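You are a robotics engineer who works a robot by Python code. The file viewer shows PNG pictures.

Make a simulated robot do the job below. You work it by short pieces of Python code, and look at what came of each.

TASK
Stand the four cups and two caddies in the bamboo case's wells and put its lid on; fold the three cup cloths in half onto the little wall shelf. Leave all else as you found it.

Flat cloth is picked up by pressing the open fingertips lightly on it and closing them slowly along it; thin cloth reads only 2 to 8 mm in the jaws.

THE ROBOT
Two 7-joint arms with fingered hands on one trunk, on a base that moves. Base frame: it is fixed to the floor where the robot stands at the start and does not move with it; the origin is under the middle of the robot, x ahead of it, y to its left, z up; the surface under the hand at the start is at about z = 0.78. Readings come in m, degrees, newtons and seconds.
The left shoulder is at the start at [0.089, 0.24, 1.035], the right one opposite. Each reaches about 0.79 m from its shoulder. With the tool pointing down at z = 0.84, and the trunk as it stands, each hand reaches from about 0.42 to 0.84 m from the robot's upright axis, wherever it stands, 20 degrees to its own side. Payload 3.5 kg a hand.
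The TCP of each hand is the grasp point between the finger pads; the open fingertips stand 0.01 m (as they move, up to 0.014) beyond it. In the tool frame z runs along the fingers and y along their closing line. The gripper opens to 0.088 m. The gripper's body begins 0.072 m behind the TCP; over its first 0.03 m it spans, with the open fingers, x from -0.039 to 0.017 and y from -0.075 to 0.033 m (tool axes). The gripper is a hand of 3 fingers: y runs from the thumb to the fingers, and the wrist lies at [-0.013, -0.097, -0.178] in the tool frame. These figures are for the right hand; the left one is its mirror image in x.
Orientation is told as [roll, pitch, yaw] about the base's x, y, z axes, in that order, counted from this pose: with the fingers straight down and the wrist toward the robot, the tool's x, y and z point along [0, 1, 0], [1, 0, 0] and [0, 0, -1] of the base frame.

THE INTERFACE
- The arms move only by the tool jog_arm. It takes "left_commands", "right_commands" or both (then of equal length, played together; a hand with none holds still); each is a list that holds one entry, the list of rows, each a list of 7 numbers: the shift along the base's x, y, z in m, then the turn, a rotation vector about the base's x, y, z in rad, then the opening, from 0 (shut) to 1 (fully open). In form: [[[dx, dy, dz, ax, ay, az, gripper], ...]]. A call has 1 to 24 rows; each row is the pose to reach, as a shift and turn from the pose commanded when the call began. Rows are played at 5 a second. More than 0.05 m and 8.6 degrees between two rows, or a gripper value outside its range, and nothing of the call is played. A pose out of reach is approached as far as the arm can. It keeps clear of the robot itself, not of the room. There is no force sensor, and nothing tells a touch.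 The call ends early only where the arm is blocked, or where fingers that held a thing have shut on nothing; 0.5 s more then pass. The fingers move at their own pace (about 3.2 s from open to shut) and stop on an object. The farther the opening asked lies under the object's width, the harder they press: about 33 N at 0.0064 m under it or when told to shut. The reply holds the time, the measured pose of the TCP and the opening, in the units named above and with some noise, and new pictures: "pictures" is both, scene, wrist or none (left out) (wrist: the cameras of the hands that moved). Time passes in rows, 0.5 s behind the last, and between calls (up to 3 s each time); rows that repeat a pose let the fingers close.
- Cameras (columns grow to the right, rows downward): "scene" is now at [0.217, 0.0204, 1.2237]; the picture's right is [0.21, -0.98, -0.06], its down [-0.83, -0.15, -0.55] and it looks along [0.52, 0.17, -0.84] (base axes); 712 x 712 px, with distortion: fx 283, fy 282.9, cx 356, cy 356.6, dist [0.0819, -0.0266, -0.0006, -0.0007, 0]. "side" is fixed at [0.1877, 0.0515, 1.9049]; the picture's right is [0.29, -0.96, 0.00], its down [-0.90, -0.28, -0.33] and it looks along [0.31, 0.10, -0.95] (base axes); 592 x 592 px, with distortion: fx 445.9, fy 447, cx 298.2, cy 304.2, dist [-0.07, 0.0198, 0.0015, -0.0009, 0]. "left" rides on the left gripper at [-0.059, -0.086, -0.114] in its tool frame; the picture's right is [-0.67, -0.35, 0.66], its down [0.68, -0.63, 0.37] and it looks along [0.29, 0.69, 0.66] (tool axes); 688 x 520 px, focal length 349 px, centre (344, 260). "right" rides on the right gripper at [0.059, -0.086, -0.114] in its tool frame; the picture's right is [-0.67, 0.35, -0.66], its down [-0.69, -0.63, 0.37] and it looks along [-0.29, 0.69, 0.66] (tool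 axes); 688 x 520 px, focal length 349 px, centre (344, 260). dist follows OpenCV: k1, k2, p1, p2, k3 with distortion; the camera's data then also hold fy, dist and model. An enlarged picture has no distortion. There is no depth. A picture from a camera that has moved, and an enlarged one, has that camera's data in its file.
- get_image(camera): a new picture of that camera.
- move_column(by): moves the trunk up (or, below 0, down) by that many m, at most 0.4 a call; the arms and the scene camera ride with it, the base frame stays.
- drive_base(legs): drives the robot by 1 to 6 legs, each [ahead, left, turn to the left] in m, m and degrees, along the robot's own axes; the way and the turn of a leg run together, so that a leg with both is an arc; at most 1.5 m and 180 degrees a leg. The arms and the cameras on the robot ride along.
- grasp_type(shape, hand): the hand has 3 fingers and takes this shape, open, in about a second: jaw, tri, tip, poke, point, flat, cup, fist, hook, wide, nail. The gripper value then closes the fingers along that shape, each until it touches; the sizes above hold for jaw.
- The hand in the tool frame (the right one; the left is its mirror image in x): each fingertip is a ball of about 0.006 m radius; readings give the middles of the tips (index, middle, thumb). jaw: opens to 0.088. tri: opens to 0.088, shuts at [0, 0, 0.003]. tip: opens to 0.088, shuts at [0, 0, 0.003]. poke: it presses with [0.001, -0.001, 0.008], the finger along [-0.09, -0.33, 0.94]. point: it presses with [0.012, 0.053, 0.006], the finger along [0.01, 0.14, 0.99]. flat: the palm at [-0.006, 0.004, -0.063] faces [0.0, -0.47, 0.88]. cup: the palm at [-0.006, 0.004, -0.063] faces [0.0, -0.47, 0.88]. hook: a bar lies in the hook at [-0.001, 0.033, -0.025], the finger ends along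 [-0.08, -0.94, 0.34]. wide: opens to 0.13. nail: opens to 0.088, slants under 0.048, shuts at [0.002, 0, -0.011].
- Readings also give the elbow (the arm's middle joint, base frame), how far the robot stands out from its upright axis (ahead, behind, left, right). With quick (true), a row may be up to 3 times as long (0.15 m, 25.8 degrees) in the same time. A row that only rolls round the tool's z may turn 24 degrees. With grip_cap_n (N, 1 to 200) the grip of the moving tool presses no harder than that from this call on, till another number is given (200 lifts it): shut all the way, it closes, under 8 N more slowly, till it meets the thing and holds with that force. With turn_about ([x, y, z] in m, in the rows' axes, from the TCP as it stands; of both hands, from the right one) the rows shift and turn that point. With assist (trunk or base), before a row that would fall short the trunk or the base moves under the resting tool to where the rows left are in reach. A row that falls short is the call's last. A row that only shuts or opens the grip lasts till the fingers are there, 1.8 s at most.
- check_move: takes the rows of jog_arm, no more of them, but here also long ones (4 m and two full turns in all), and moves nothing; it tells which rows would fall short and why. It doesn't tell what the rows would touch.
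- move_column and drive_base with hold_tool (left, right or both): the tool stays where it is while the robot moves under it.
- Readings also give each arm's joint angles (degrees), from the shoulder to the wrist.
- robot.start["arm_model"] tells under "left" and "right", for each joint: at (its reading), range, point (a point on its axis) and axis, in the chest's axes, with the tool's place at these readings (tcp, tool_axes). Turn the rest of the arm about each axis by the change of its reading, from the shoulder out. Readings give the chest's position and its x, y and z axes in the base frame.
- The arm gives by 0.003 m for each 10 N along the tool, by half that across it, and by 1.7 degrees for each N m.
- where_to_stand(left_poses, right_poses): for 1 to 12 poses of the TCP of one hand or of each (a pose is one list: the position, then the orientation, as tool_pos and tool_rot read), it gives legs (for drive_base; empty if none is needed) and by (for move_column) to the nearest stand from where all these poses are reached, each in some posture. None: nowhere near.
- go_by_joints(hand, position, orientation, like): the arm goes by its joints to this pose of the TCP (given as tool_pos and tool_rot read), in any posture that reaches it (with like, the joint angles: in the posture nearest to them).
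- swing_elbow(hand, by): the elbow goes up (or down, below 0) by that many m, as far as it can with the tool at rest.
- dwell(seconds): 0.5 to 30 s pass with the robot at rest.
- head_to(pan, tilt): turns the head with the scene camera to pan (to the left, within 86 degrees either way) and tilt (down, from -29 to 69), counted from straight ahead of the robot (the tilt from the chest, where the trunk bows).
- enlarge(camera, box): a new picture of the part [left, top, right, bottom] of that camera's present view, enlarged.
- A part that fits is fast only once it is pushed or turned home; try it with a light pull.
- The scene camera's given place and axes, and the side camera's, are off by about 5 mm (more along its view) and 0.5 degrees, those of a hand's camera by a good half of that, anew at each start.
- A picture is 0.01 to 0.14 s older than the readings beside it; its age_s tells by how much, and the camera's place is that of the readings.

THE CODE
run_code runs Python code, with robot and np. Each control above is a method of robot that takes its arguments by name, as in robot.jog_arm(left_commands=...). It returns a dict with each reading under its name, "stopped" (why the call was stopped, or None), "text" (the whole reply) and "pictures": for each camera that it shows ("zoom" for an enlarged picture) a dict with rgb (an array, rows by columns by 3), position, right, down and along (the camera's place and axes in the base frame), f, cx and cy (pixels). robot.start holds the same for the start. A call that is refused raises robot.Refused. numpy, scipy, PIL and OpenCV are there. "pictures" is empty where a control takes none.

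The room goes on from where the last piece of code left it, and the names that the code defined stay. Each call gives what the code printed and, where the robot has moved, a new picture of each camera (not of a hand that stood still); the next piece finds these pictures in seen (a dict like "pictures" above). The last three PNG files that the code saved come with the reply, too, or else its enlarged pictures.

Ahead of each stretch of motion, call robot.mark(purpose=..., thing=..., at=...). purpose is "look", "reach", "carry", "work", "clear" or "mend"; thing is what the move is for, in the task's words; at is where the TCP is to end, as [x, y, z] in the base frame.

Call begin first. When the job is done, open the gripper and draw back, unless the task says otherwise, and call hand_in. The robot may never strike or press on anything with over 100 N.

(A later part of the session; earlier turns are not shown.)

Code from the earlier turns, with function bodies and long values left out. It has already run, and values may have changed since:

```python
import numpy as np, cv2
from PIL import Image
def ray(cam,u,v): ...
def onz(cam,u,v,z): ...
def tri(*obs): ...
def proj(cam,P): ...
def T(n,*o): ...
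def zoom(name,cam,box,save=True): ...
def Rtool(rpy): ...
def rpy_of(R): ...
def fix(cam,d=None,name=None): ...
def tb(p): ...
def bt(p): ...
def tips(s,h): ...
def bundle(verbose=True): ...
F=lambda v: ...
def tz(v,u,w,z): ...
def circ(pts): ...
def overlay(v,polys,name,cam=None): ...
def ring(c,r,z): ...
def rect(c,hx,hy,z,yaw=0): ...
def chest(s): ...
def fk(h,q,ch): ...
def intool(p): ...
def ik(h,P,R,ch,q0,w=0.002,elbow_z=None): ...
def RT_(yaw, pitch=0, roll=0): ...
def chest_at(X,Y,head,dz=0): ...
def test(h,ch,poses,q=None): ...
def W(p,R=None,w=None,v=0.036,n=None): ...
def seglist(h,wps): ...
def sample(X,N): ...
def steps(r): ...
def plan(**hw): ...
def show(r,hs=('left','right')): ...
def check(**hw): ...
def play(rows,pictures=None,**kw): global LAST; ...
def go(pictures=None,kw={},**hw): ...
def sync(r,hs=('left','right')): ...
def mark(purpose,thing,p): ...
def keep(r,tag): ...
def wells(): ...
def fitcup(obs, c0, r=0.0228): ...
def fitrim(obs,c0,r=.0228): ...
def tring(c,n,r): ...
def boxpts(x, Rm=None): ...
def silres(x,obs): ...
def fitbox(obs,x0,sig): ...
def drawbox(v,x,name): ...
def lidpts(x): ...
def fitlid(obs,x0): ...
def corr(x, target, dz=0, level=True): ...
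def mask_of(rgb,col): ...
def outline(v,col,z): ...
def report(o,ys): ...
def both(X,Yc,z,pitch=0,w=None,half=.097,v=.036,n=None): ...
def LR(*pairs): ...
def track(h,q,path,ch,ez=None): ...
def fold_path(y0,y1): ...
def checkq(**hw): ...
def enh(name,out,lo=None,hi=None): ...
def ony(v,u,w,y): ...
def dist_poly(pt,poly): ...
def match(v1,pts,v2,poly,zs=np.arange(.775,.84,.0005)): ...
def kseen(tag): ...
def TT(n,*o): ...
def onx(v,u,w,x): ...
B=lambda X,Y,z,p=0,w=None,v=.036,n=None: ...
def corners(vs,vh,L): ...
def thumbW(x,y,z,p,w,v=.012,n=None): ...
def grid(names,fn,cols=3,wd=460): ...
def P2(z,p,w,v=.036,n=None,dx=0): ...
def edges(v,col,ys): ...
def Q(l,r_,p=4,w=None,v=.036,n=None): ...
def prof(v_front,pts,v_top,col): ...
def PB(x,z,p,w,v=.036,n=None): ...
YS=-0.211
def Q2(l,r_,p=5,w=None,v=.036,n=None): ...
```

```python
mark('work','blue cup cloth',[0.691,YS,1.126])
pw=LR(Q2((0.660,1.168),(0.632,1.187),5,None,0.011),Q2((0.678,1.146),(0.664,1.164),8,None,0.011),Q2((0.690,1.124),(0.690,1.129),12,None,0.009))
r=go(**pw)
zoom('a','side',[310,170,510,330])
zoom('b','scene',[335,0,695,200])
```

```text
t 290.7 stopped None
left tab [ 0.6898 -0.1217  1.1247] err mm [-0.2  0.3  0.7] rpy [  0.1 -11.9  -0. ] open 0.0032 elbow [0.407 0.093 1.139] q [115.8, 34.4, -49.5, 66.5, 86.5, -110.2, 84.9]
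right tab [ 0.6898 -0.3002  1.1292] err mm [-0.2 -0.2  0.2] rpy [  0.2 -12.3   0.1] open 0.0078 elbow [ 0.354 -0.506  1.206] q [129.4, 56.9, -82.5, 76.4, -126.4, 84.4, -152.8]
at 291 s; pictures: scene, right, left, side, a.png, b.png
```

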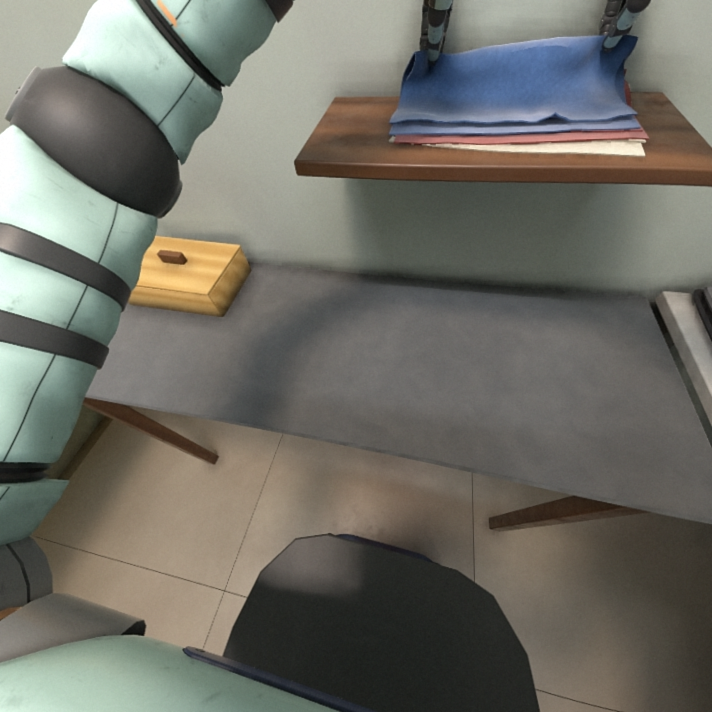

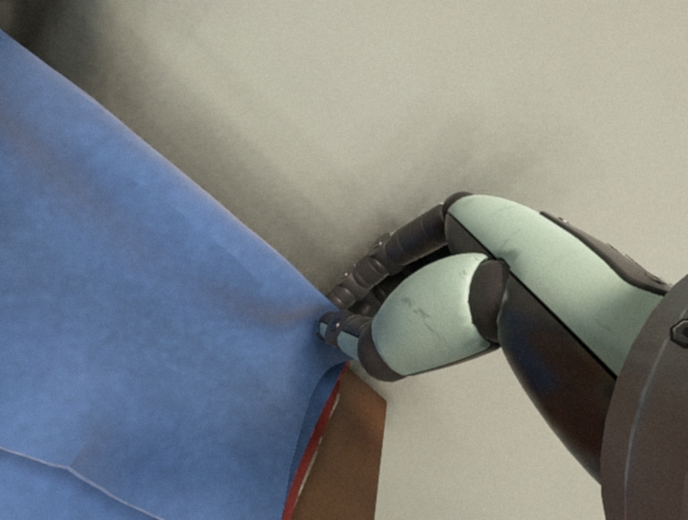

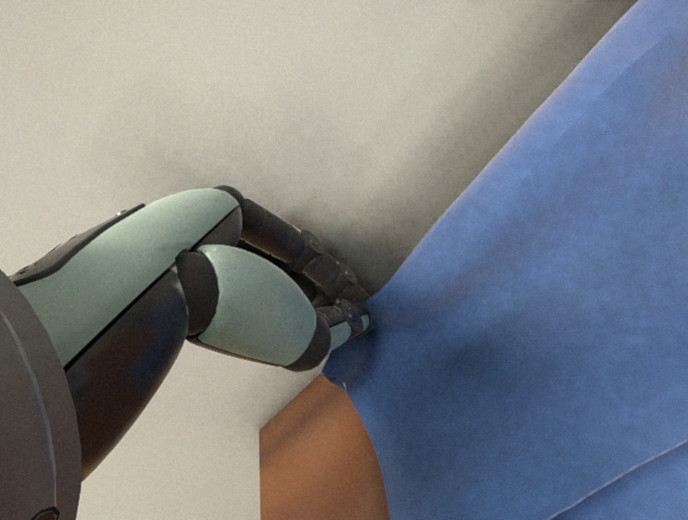

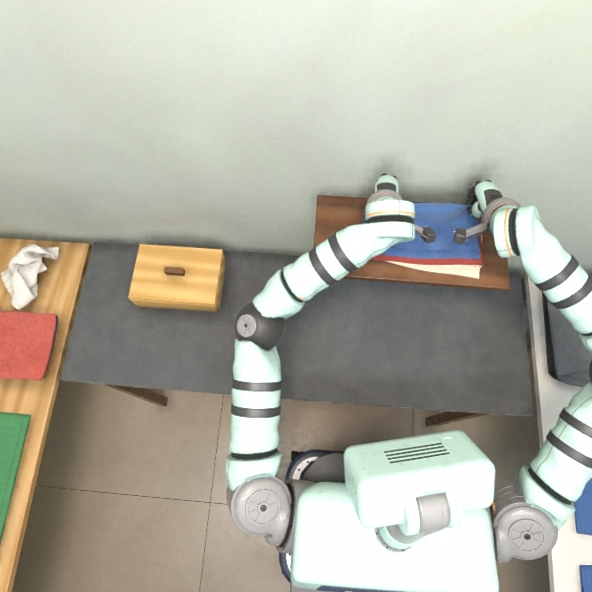

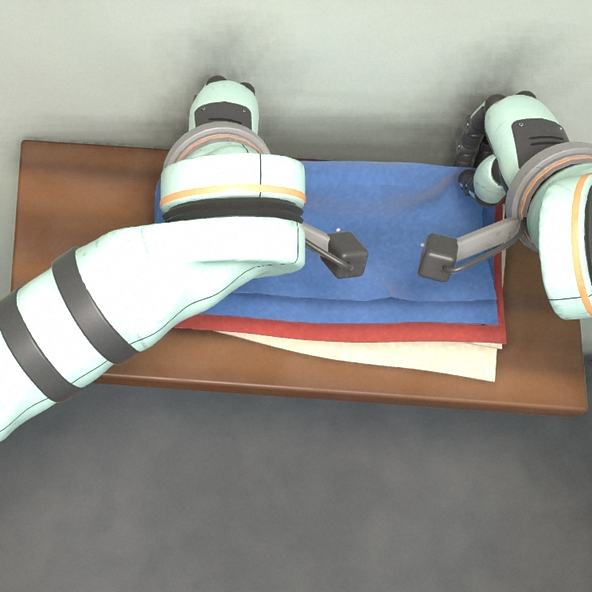

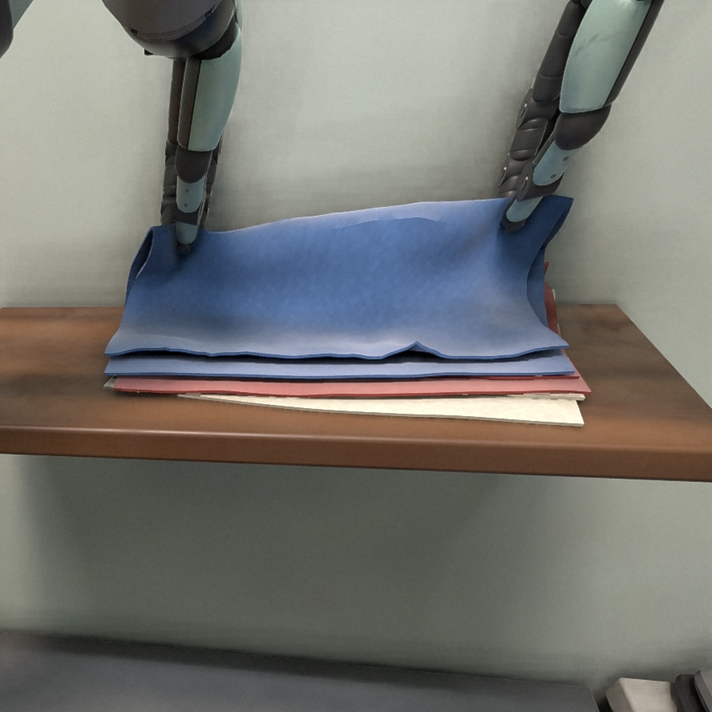

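```python
mark('clear','blue cup cloth',[0.684,YS,1.16])
r=go(**LR(Q2((0.687,1.124),(0.687,1.128),12,0.026,n=5),Q2((0.685,1.155),(0.685,1.160),12,0.028,0.01)))
zoom('a','side',[310,170,510,330])
zoom('b','scene',[335,0,695,200])
```

```text
t 294.2 stopped None
left tab [ 0.6845 -0.1226  1.1548] err mm [-0.5 -0.6 -0.2] rpy [  0.1 -11.9  -0. ] open 0.0251 elbow [0.401 0.083 1.157] q [119.5, 33.4, -48.5, 62.5, 88.6, -112.4, 83.5]
right tab [ 0.6851 -0.3001  1.1596] err mm [ 0.1 -0.2 -0.4] rpy [  0.1 -12.3   0.1] open 0.0275 elbow [ 0.349 -0.498  1.219] q [132.7, 55.8, -82.7, 72.5, -124.5, 87.0, -157.0]
at 294 s; pictures: scene, right, left, side, a.png, b.png
```

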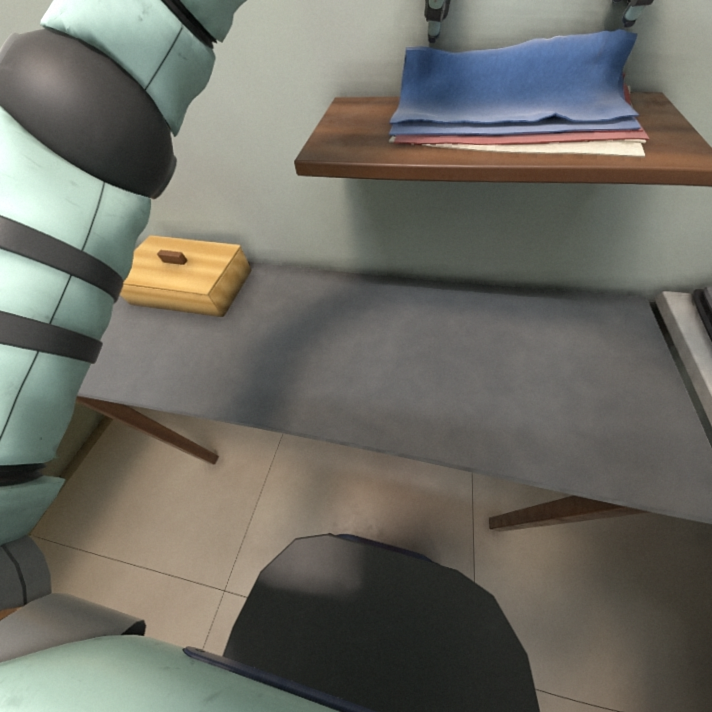

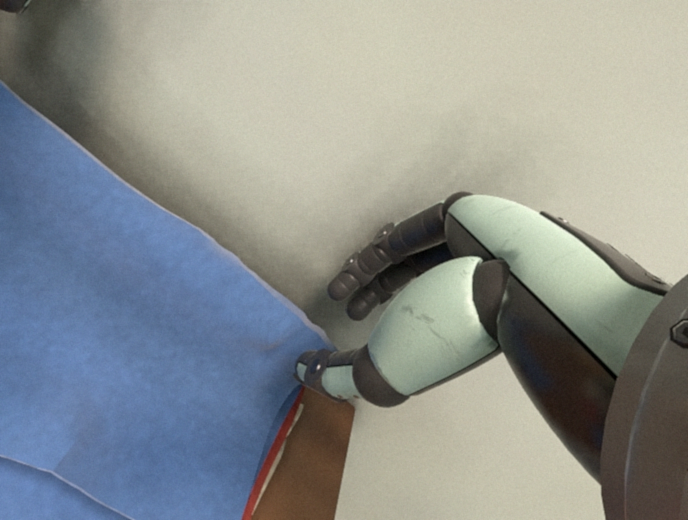

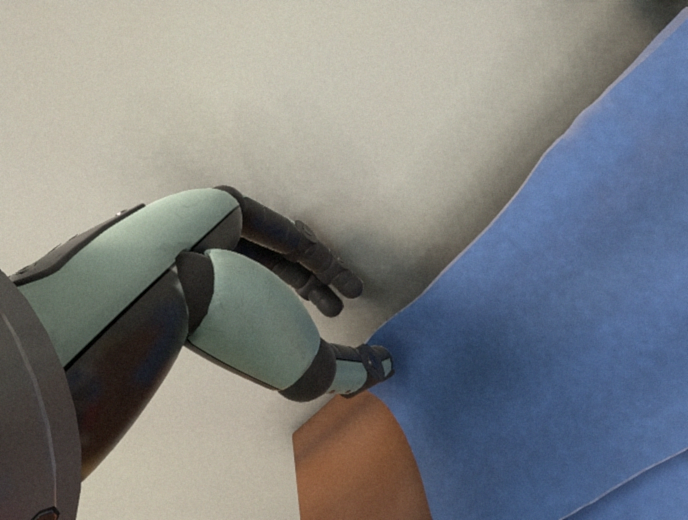

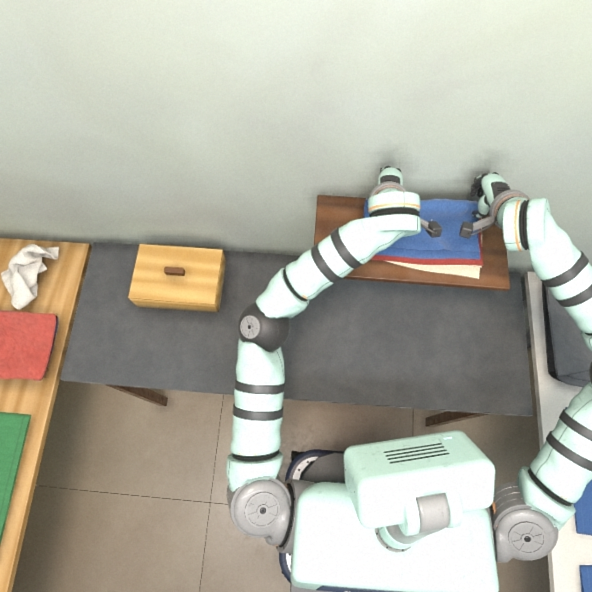

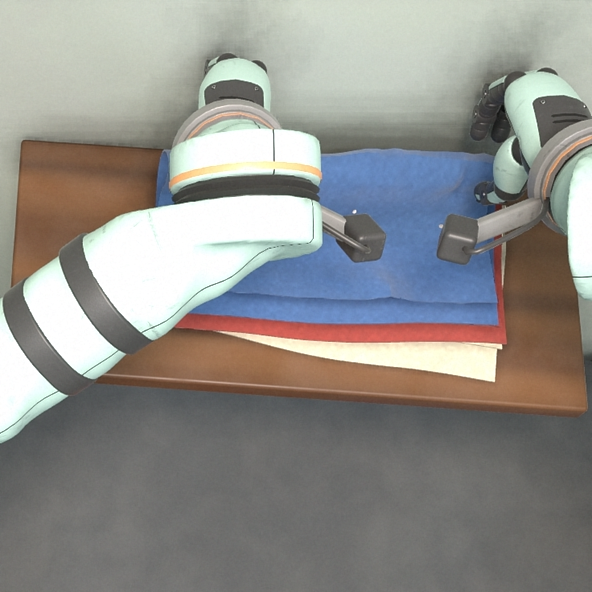

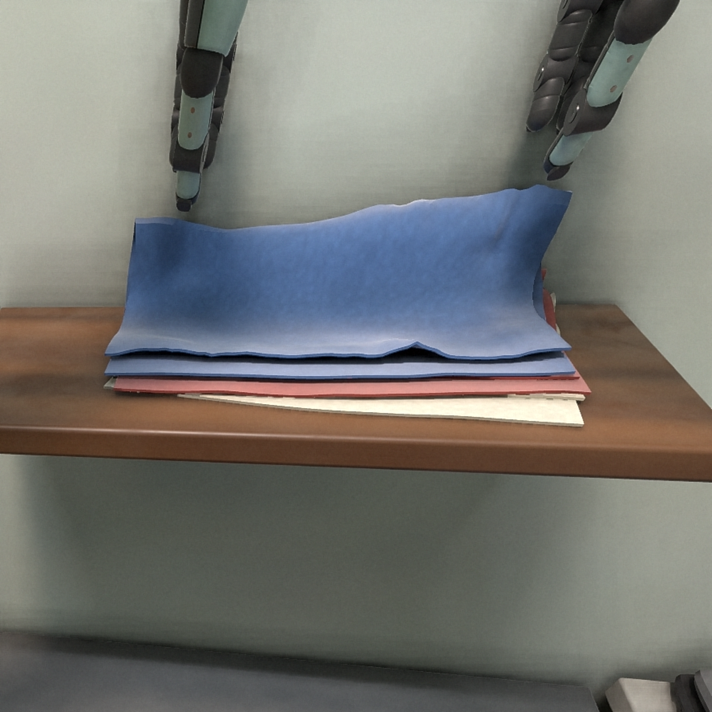

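```python
kseen('s9')
prof('b',[(140,219),(330,219),(400,206),(450,198),(490,193)],'a','blue')
TT('creaseL',('b',135,219),('a',161,150))
print('creaseR',[onx('b',571,193,X) for X in (.69,.70)])
TT('kink',('b',417,344),('a',393,298),('s9_right',53,472))
TT('topR',('b',569,347),('a',495,303))
TT('botR',('b',573,374),('a',498,325))
TT('redR',('b',590,391),('a',506,344))
print('L',tz('b',105,354,1.099),tz('b',105,372,1.091))
zoom('c','scene',[590,20,670,160])
```

```text
140 219 None
330 219 [ 0.701  -0.2042  1.126 ]
400 206 [ 0.705  -0.2405  1.1298]
450 198 [ 0.703  -0.2646  1.1328]
490 193 [ 0.705  -0.2844  1.1339]
creaseL [ 0.695  -0.0903  1.1289] [0.0015, 0.0015]
creaseR [array([ 0.69  , -0.3187,  1.1358]), array([ 0.7   , -0.3223,  1.1339])]
kink [ 0.6129 -0.2554  1.096 ] [0.0017, 0.0015, 0.001]
topR [ 0.6141 -0.3261  1.0953] [0.0006, 0.0006]
botR [ 0.6011 -0.3297  1.0885] [0.001, 0.001]
redR [ 0.5883 -0.3355  1.0861] [0.001, 0.001]
L [ 0.5861 -0.0919  1.099 ] [ 0.5851 -0.0923  1.091 ]
at 294 s; pictures: c.png
```

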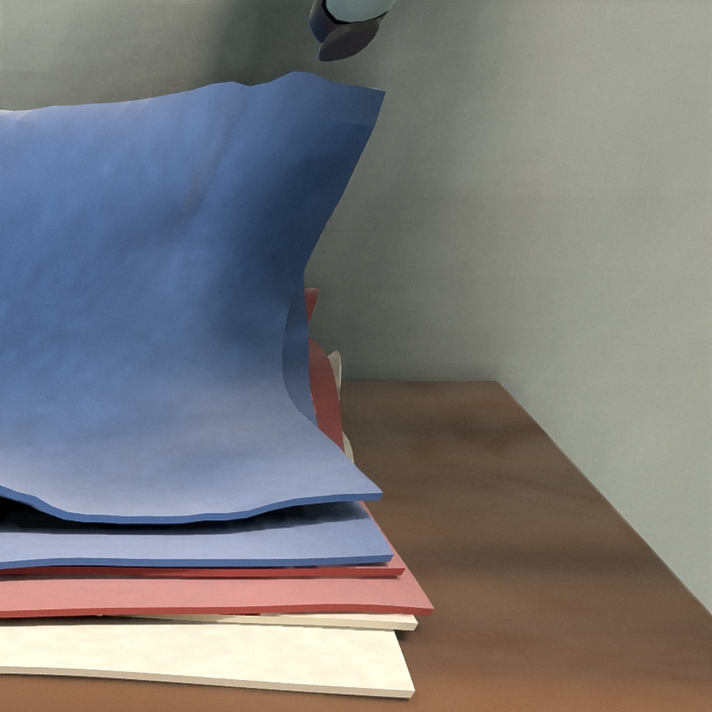

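```python
cp=np.array([0.059,-0.086,-0.114]);rt=np.array([-0.67,0.35,-0.66]);dn=np.array([-0.69,-0.63,0.37]);al=np.array([-0.29,0.69,0.66])
def intoolx(u,w,x):
    d=al+rt*(u-344)/349+dn*(w-260)/349;return cp+d*(x-cp[0])/d[0]
for n,u,w,x in [('DIP',347,274,.012),('PIP',383,241,.012),('PIP outer',384,233,.008),('MCP',458,195,.008),('MCP2',470,192,.005),('tip',338,300,.005)]:
    p=intoolx(u,w,x);print(n,p.round(4),[round(p[1]*np.cos(np.radians(a))+p[2]*np.sin(np.radians(a)),4) for a in (12,30,38)])
yl,yr=YS+0.089,YS-0.089
pat=LR(Q((0.664,1.150),(0.668,1.153),26,0.010,n=4),Q((0.672,1.127),(0.678,1.131),34,0.004,0.011),Q((0.700,1.111),(0.704,1.116),36,0.004,0.007),Q((0.690,1.137),(0.694,1.142),36,0.004,0.012))
checkq(**pat)
```

```text
DIP [ 0.012   0.011  -0.0168] [np.float64(0.0073), np.float64(0.0012), np.float64(-0.0016)]
PIP [ 0.012   0.0236 -0.0327] [np.float64(0.0163), np.float64(0.0041), np.float64(-0.0015)]
PIP outer [ 0.008   0.0407 -0.0236] [np.float64(0.0349), np.float64(0.0235), np.float64(0.0176)]
MCP [ 0.008   0.0376 -0.0636] [np.float64(0.0235), np.float64(0.0007), np.float64(-0.0096)]
MCP2 [ 0.005   0.0416 -0.0665] [np.float64(0.0269), np.float64(0.0028), np.float64(-0.0082)]
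tip [ 0.005   0.0064 -0.0062] [np.float64(0.005), np.float64(0.0024), np.float64(0.0012)]
15 every row is in reach
at 294 s; pictures: scene, side
```

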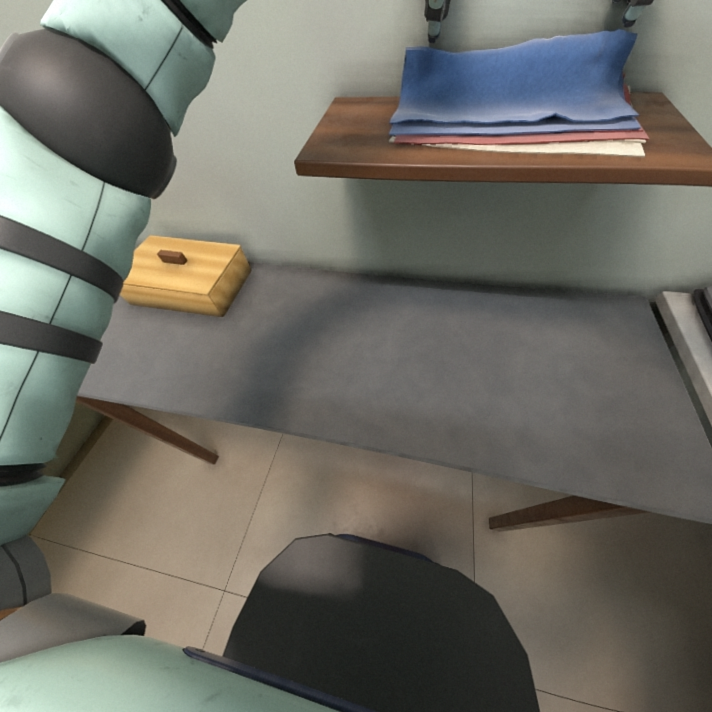

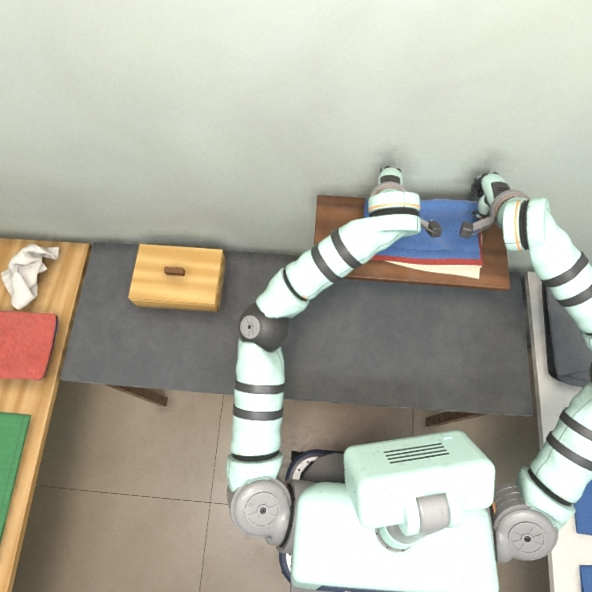

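```python
mark('work','blue cup cloth',[0.702,YS,1.114])
r=go(**{h:v[:3] for h,v in pat.items()})
zoom('a','side',[310,170,510,330])
zoom('b','scene',[335,0,695,200])
```

```text
t 297.0 stopped None
left tab [ 0.6994 -0.1218  1.1106] err mm [-0.6  0.2 -0.4] rpy [  0.1 -35.7  -0.1] open 0.0038 elbow [0.409 0.139 1.097] q [106.3, 40.8, -53.7, 89.2, 58.3, -98.0, 94.7]
right tab [ 0.7039 -0.3     1.1157] err mm [-0.1 -0.  -0.3] rpy [  0.2 -36.1  -0. ] open 0.0027 elbow [ 0.347 -0.544  1.179] q [122.8, 63.7, -83.6, 96.8, -155.9, 72.6, -123.0]
at 297 s; pictures: scene, right, left, side, a.png, b.png
```

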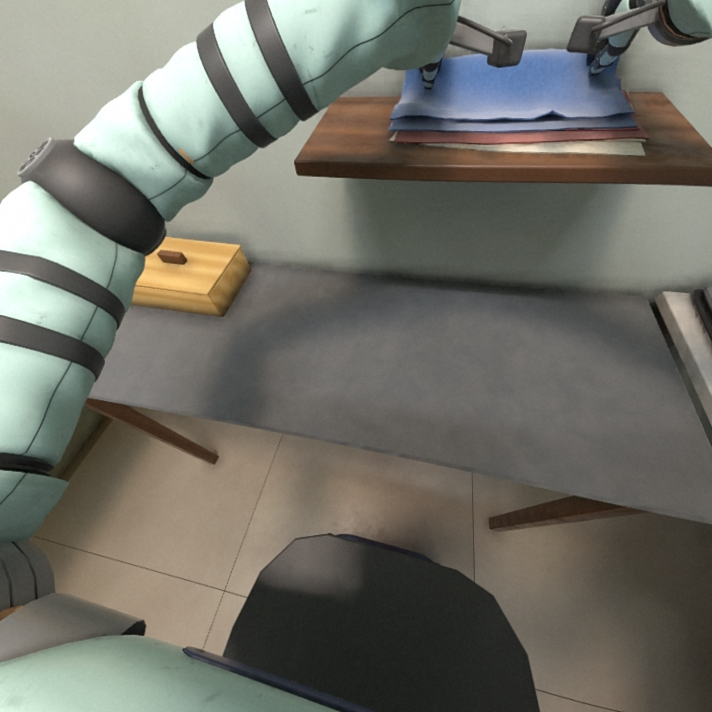

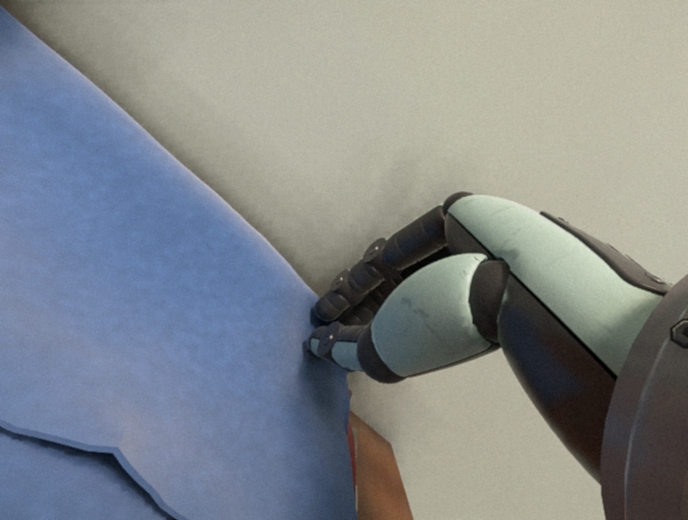

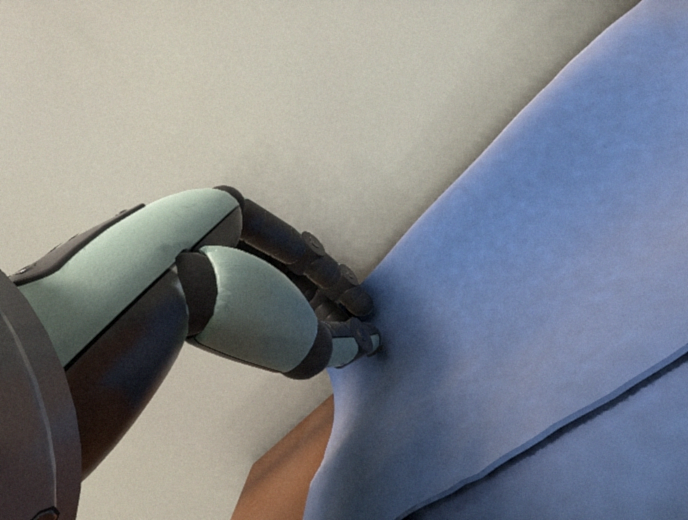

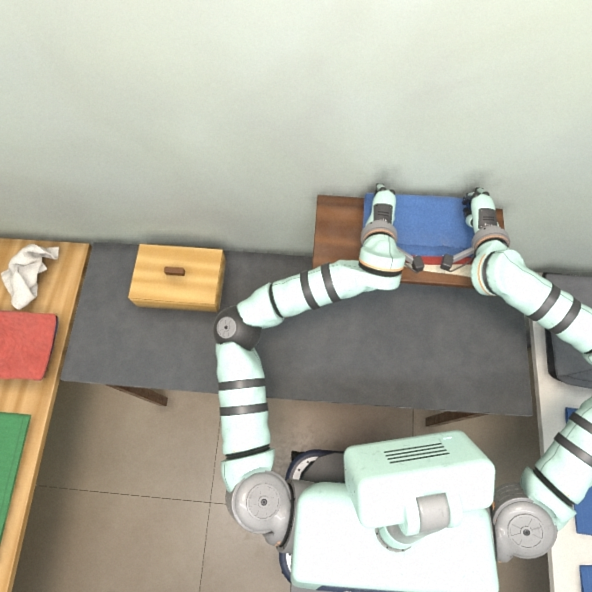

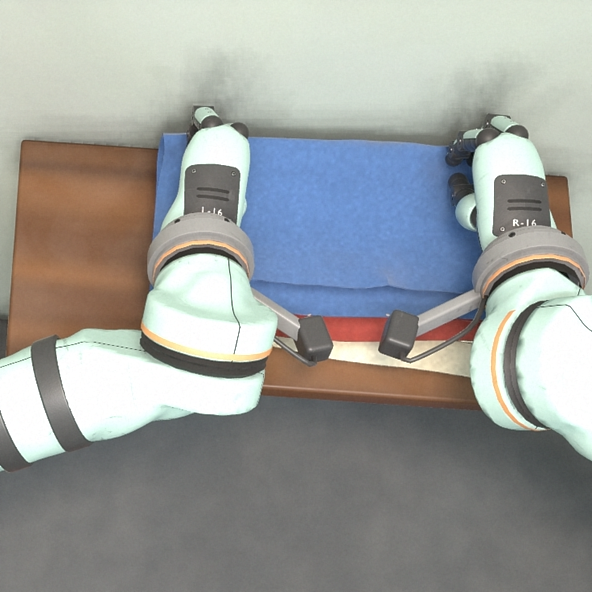

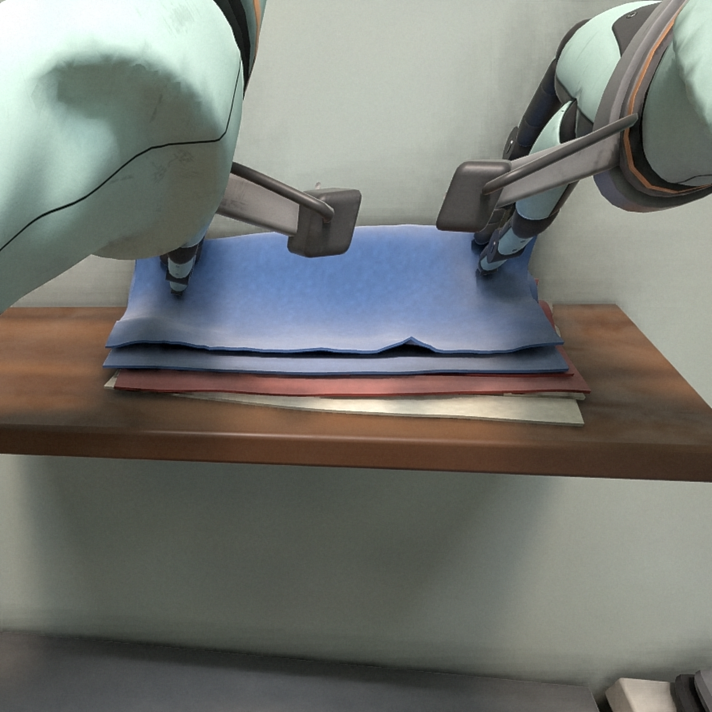

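```python
mark('clear','blue cup cloth',[0.44,YS,1.15])
pw=dict(left=[W([0.694,yl,1.135],RT_(0,35),0.004,0.012),W([0.64,yl+0.01,1.17],RT_(0,30),0.025,0.018),W([0.44,0.0,1.14],RT_(0,15),0.088,0.021)],
        right=[W([0.698,yr,1.140],RT_(0,35),0.004,0.012),W([0.64,yr-0.01,1.175],RT_(0,30),0.025,0.018),W([0.44,-0.40,1.14],RT_(0,15),0.088,0.021)])
checkq(**pw)
r=go(**pw)
zoom('a','side',[310,170,510,330])
zoom('b','scene',[335,0,695,200])
```

```text
19 every row is in reach
t 301.3 stopped None
left tab [0.4392 0.0006 1.1406] err mm [-0.8  0.6  0.6] rpy [  0.1 -14.9  -0.2] open 0.0826 elbow [0.287 0.283 1.19 ] q [121.6, 78.5, -48.0, 130.6, 130.1, -126.6, 123.2]
right tab [ 0.4394 -0.4002  1.1397] err mm [-0.6 -0.2 -0.3] rpy [  0.2 -15.2   0.1] open 0.0826 elbow [ 0.182 -0.658  1.188] q [141.0, 100.6, -75.3, 132.5, -120.8, 101.2, -146.7]
at 301 s; pictures: scene, right, left, side, a.png, b.png
```

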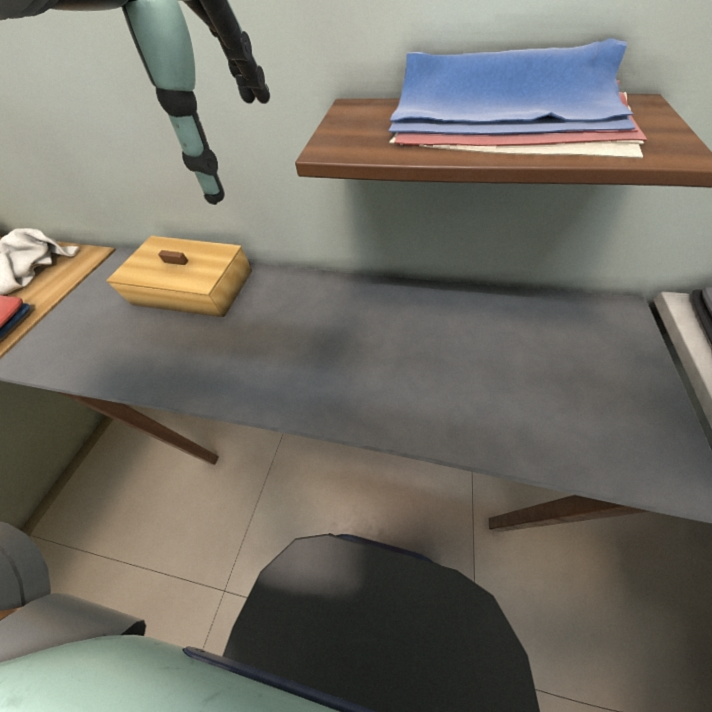

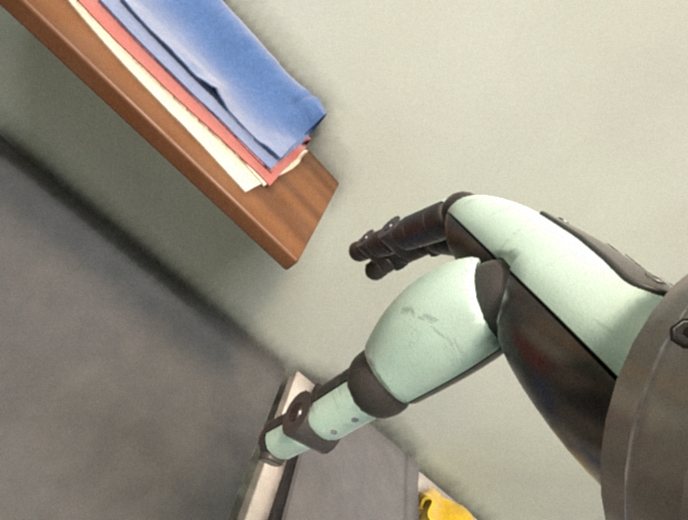

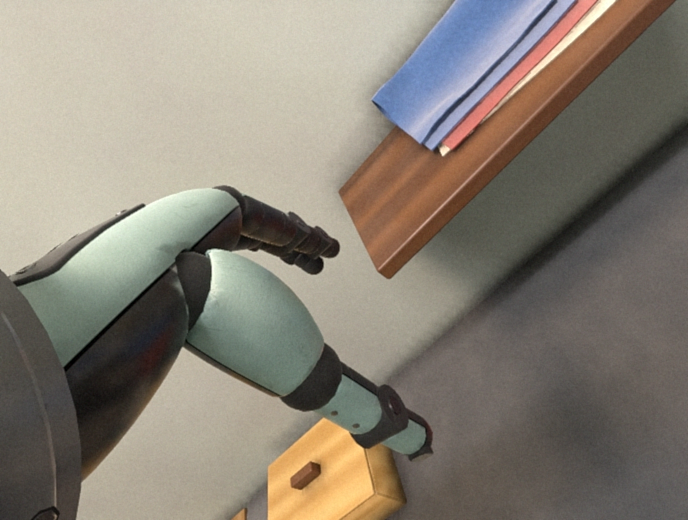

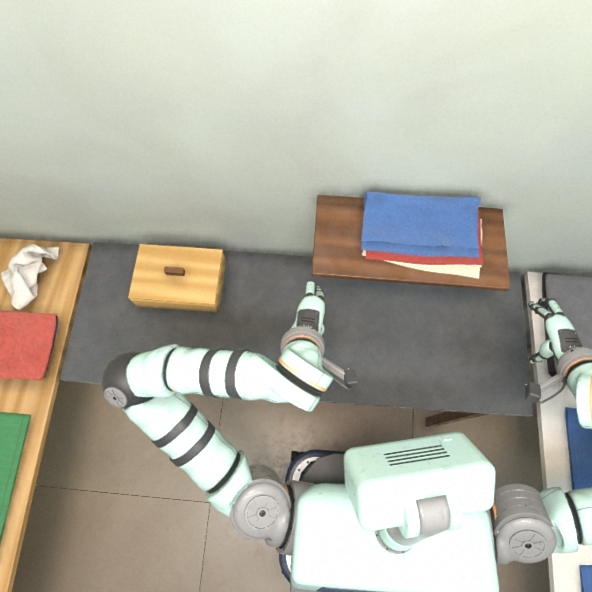

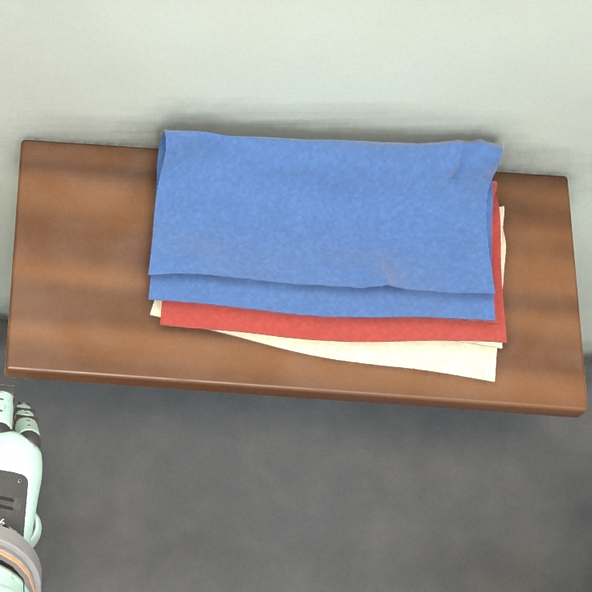

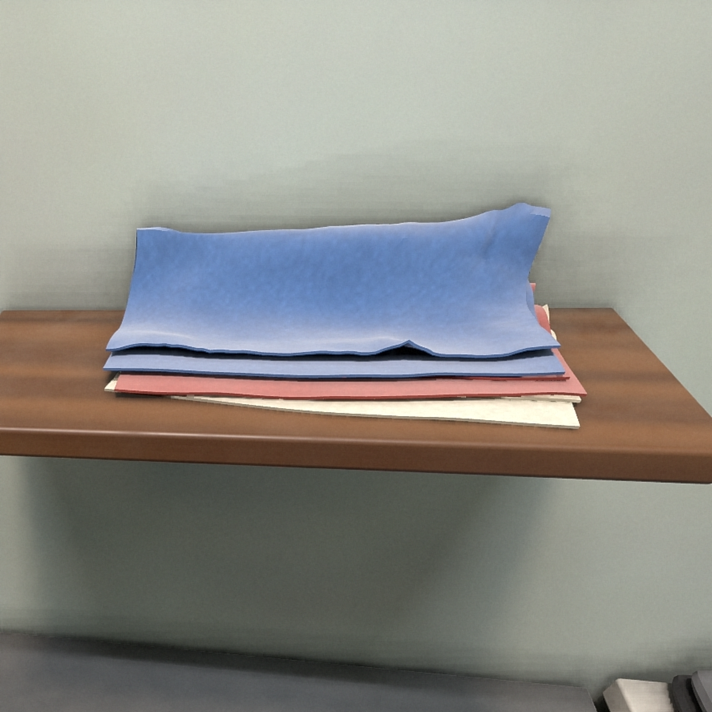

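```python
kseen('t1')
prof('b',[(200,233),(330,227),(450,221),(520,205)],'a','blue')
TT('creaseL',('b',137,229),('a',164,131));TT('creaseR',('b',550,209),('a',501,147))
TT('topL',('b',106,348),('a',149,275));TT('botL',('b',104,370),('a',149,299))
TT('topR',('b',560,345),('a',494,293));TT('botR',('b',564,374),('a',495,321))
zoom('c','scene',[95,205,265,345])
zoom('d','right',[200,60,360,220])
s0=robot.start['pictures']['side']['rgb'];s1=seen['side']['rgb']
Image.fromarray(np.hstack([s0,s1])).save('cmp.png')
```

```text
200 233 [ 0.715  -0.1307  1.1201]
330 227 [ 0.716  -0.2075  1.1213]
450 221 [ 0.718  -0.2736  1.1223]
520 205 [ 0.72   -0.3075  1.1278]
creaseL [ 0.7139 -0.0912  1.1228] [0.0001, 0.0001]
creaseR [ 0.7184 -0.3237  1.1263] [0.0004, 0.0004]
topL [ 0.6167 -0.088   1.0929] [0.0004, 0.0004]
botL [ 0.601  -0.0894  1.0875] [0.0003, 0.0003]
topR [ 0.6219 -0.3259  1.095 ] [0.0005, 0.0005]
botR [ 0.6038 -0.3278  1.0888] [0.0009, 0.0009]
at 301 s; pictures: c.png, d.png, cmp.png
```

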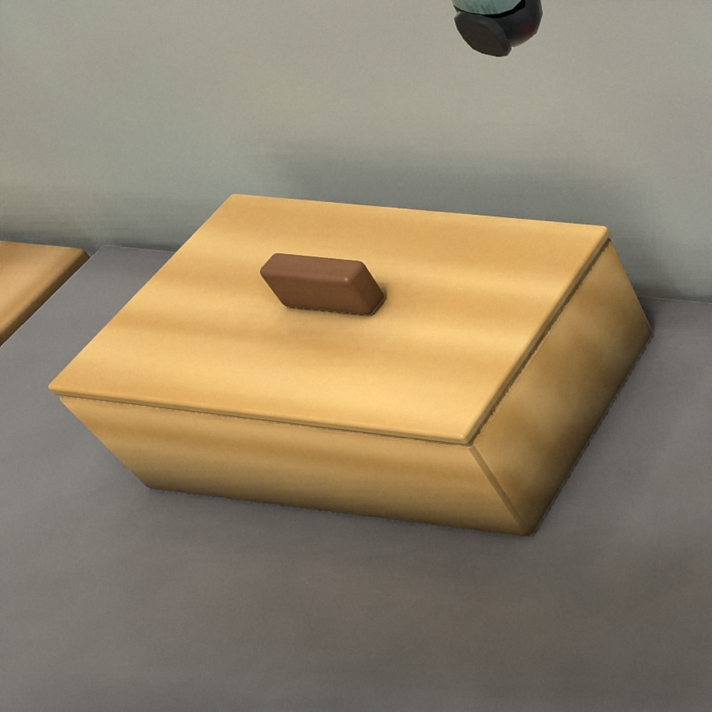

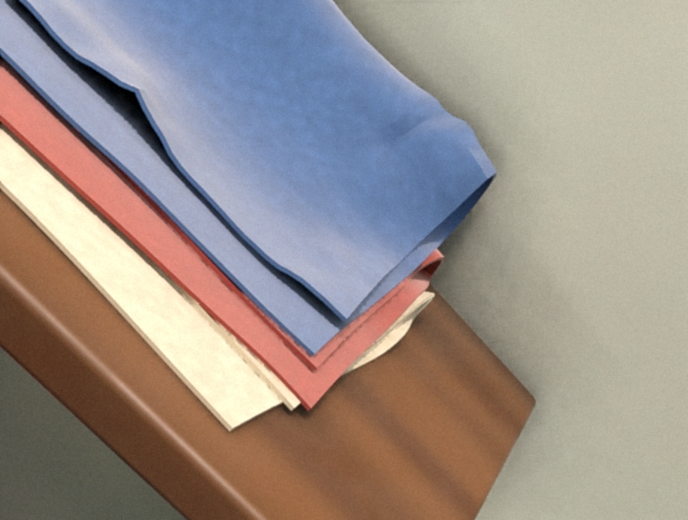

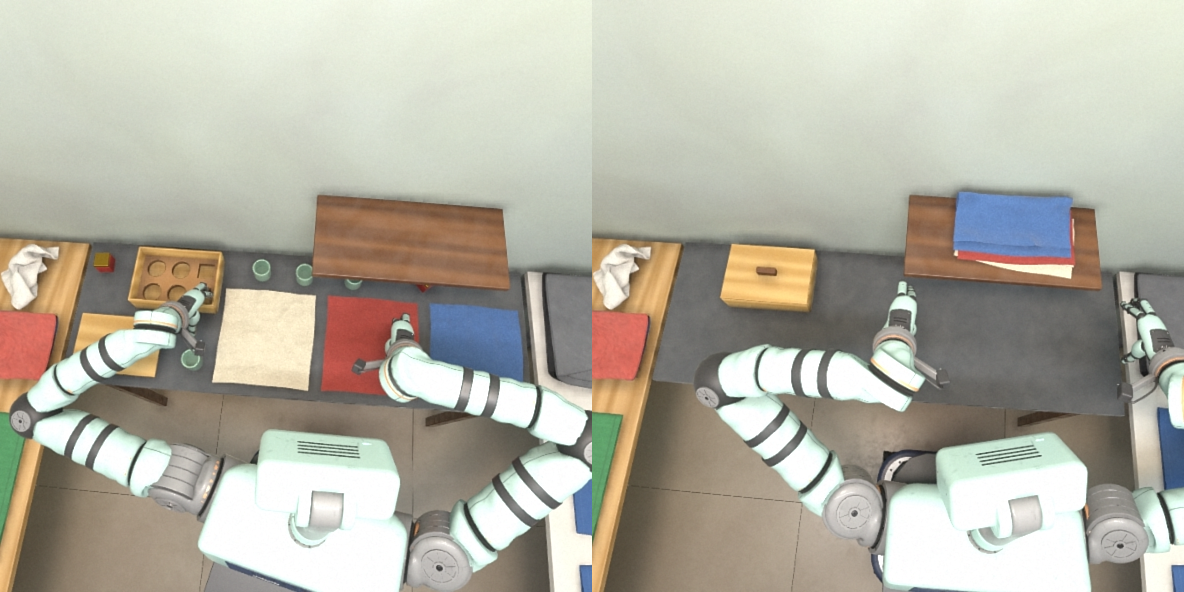

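Request:
hand_in()

```text
Handed in.
```

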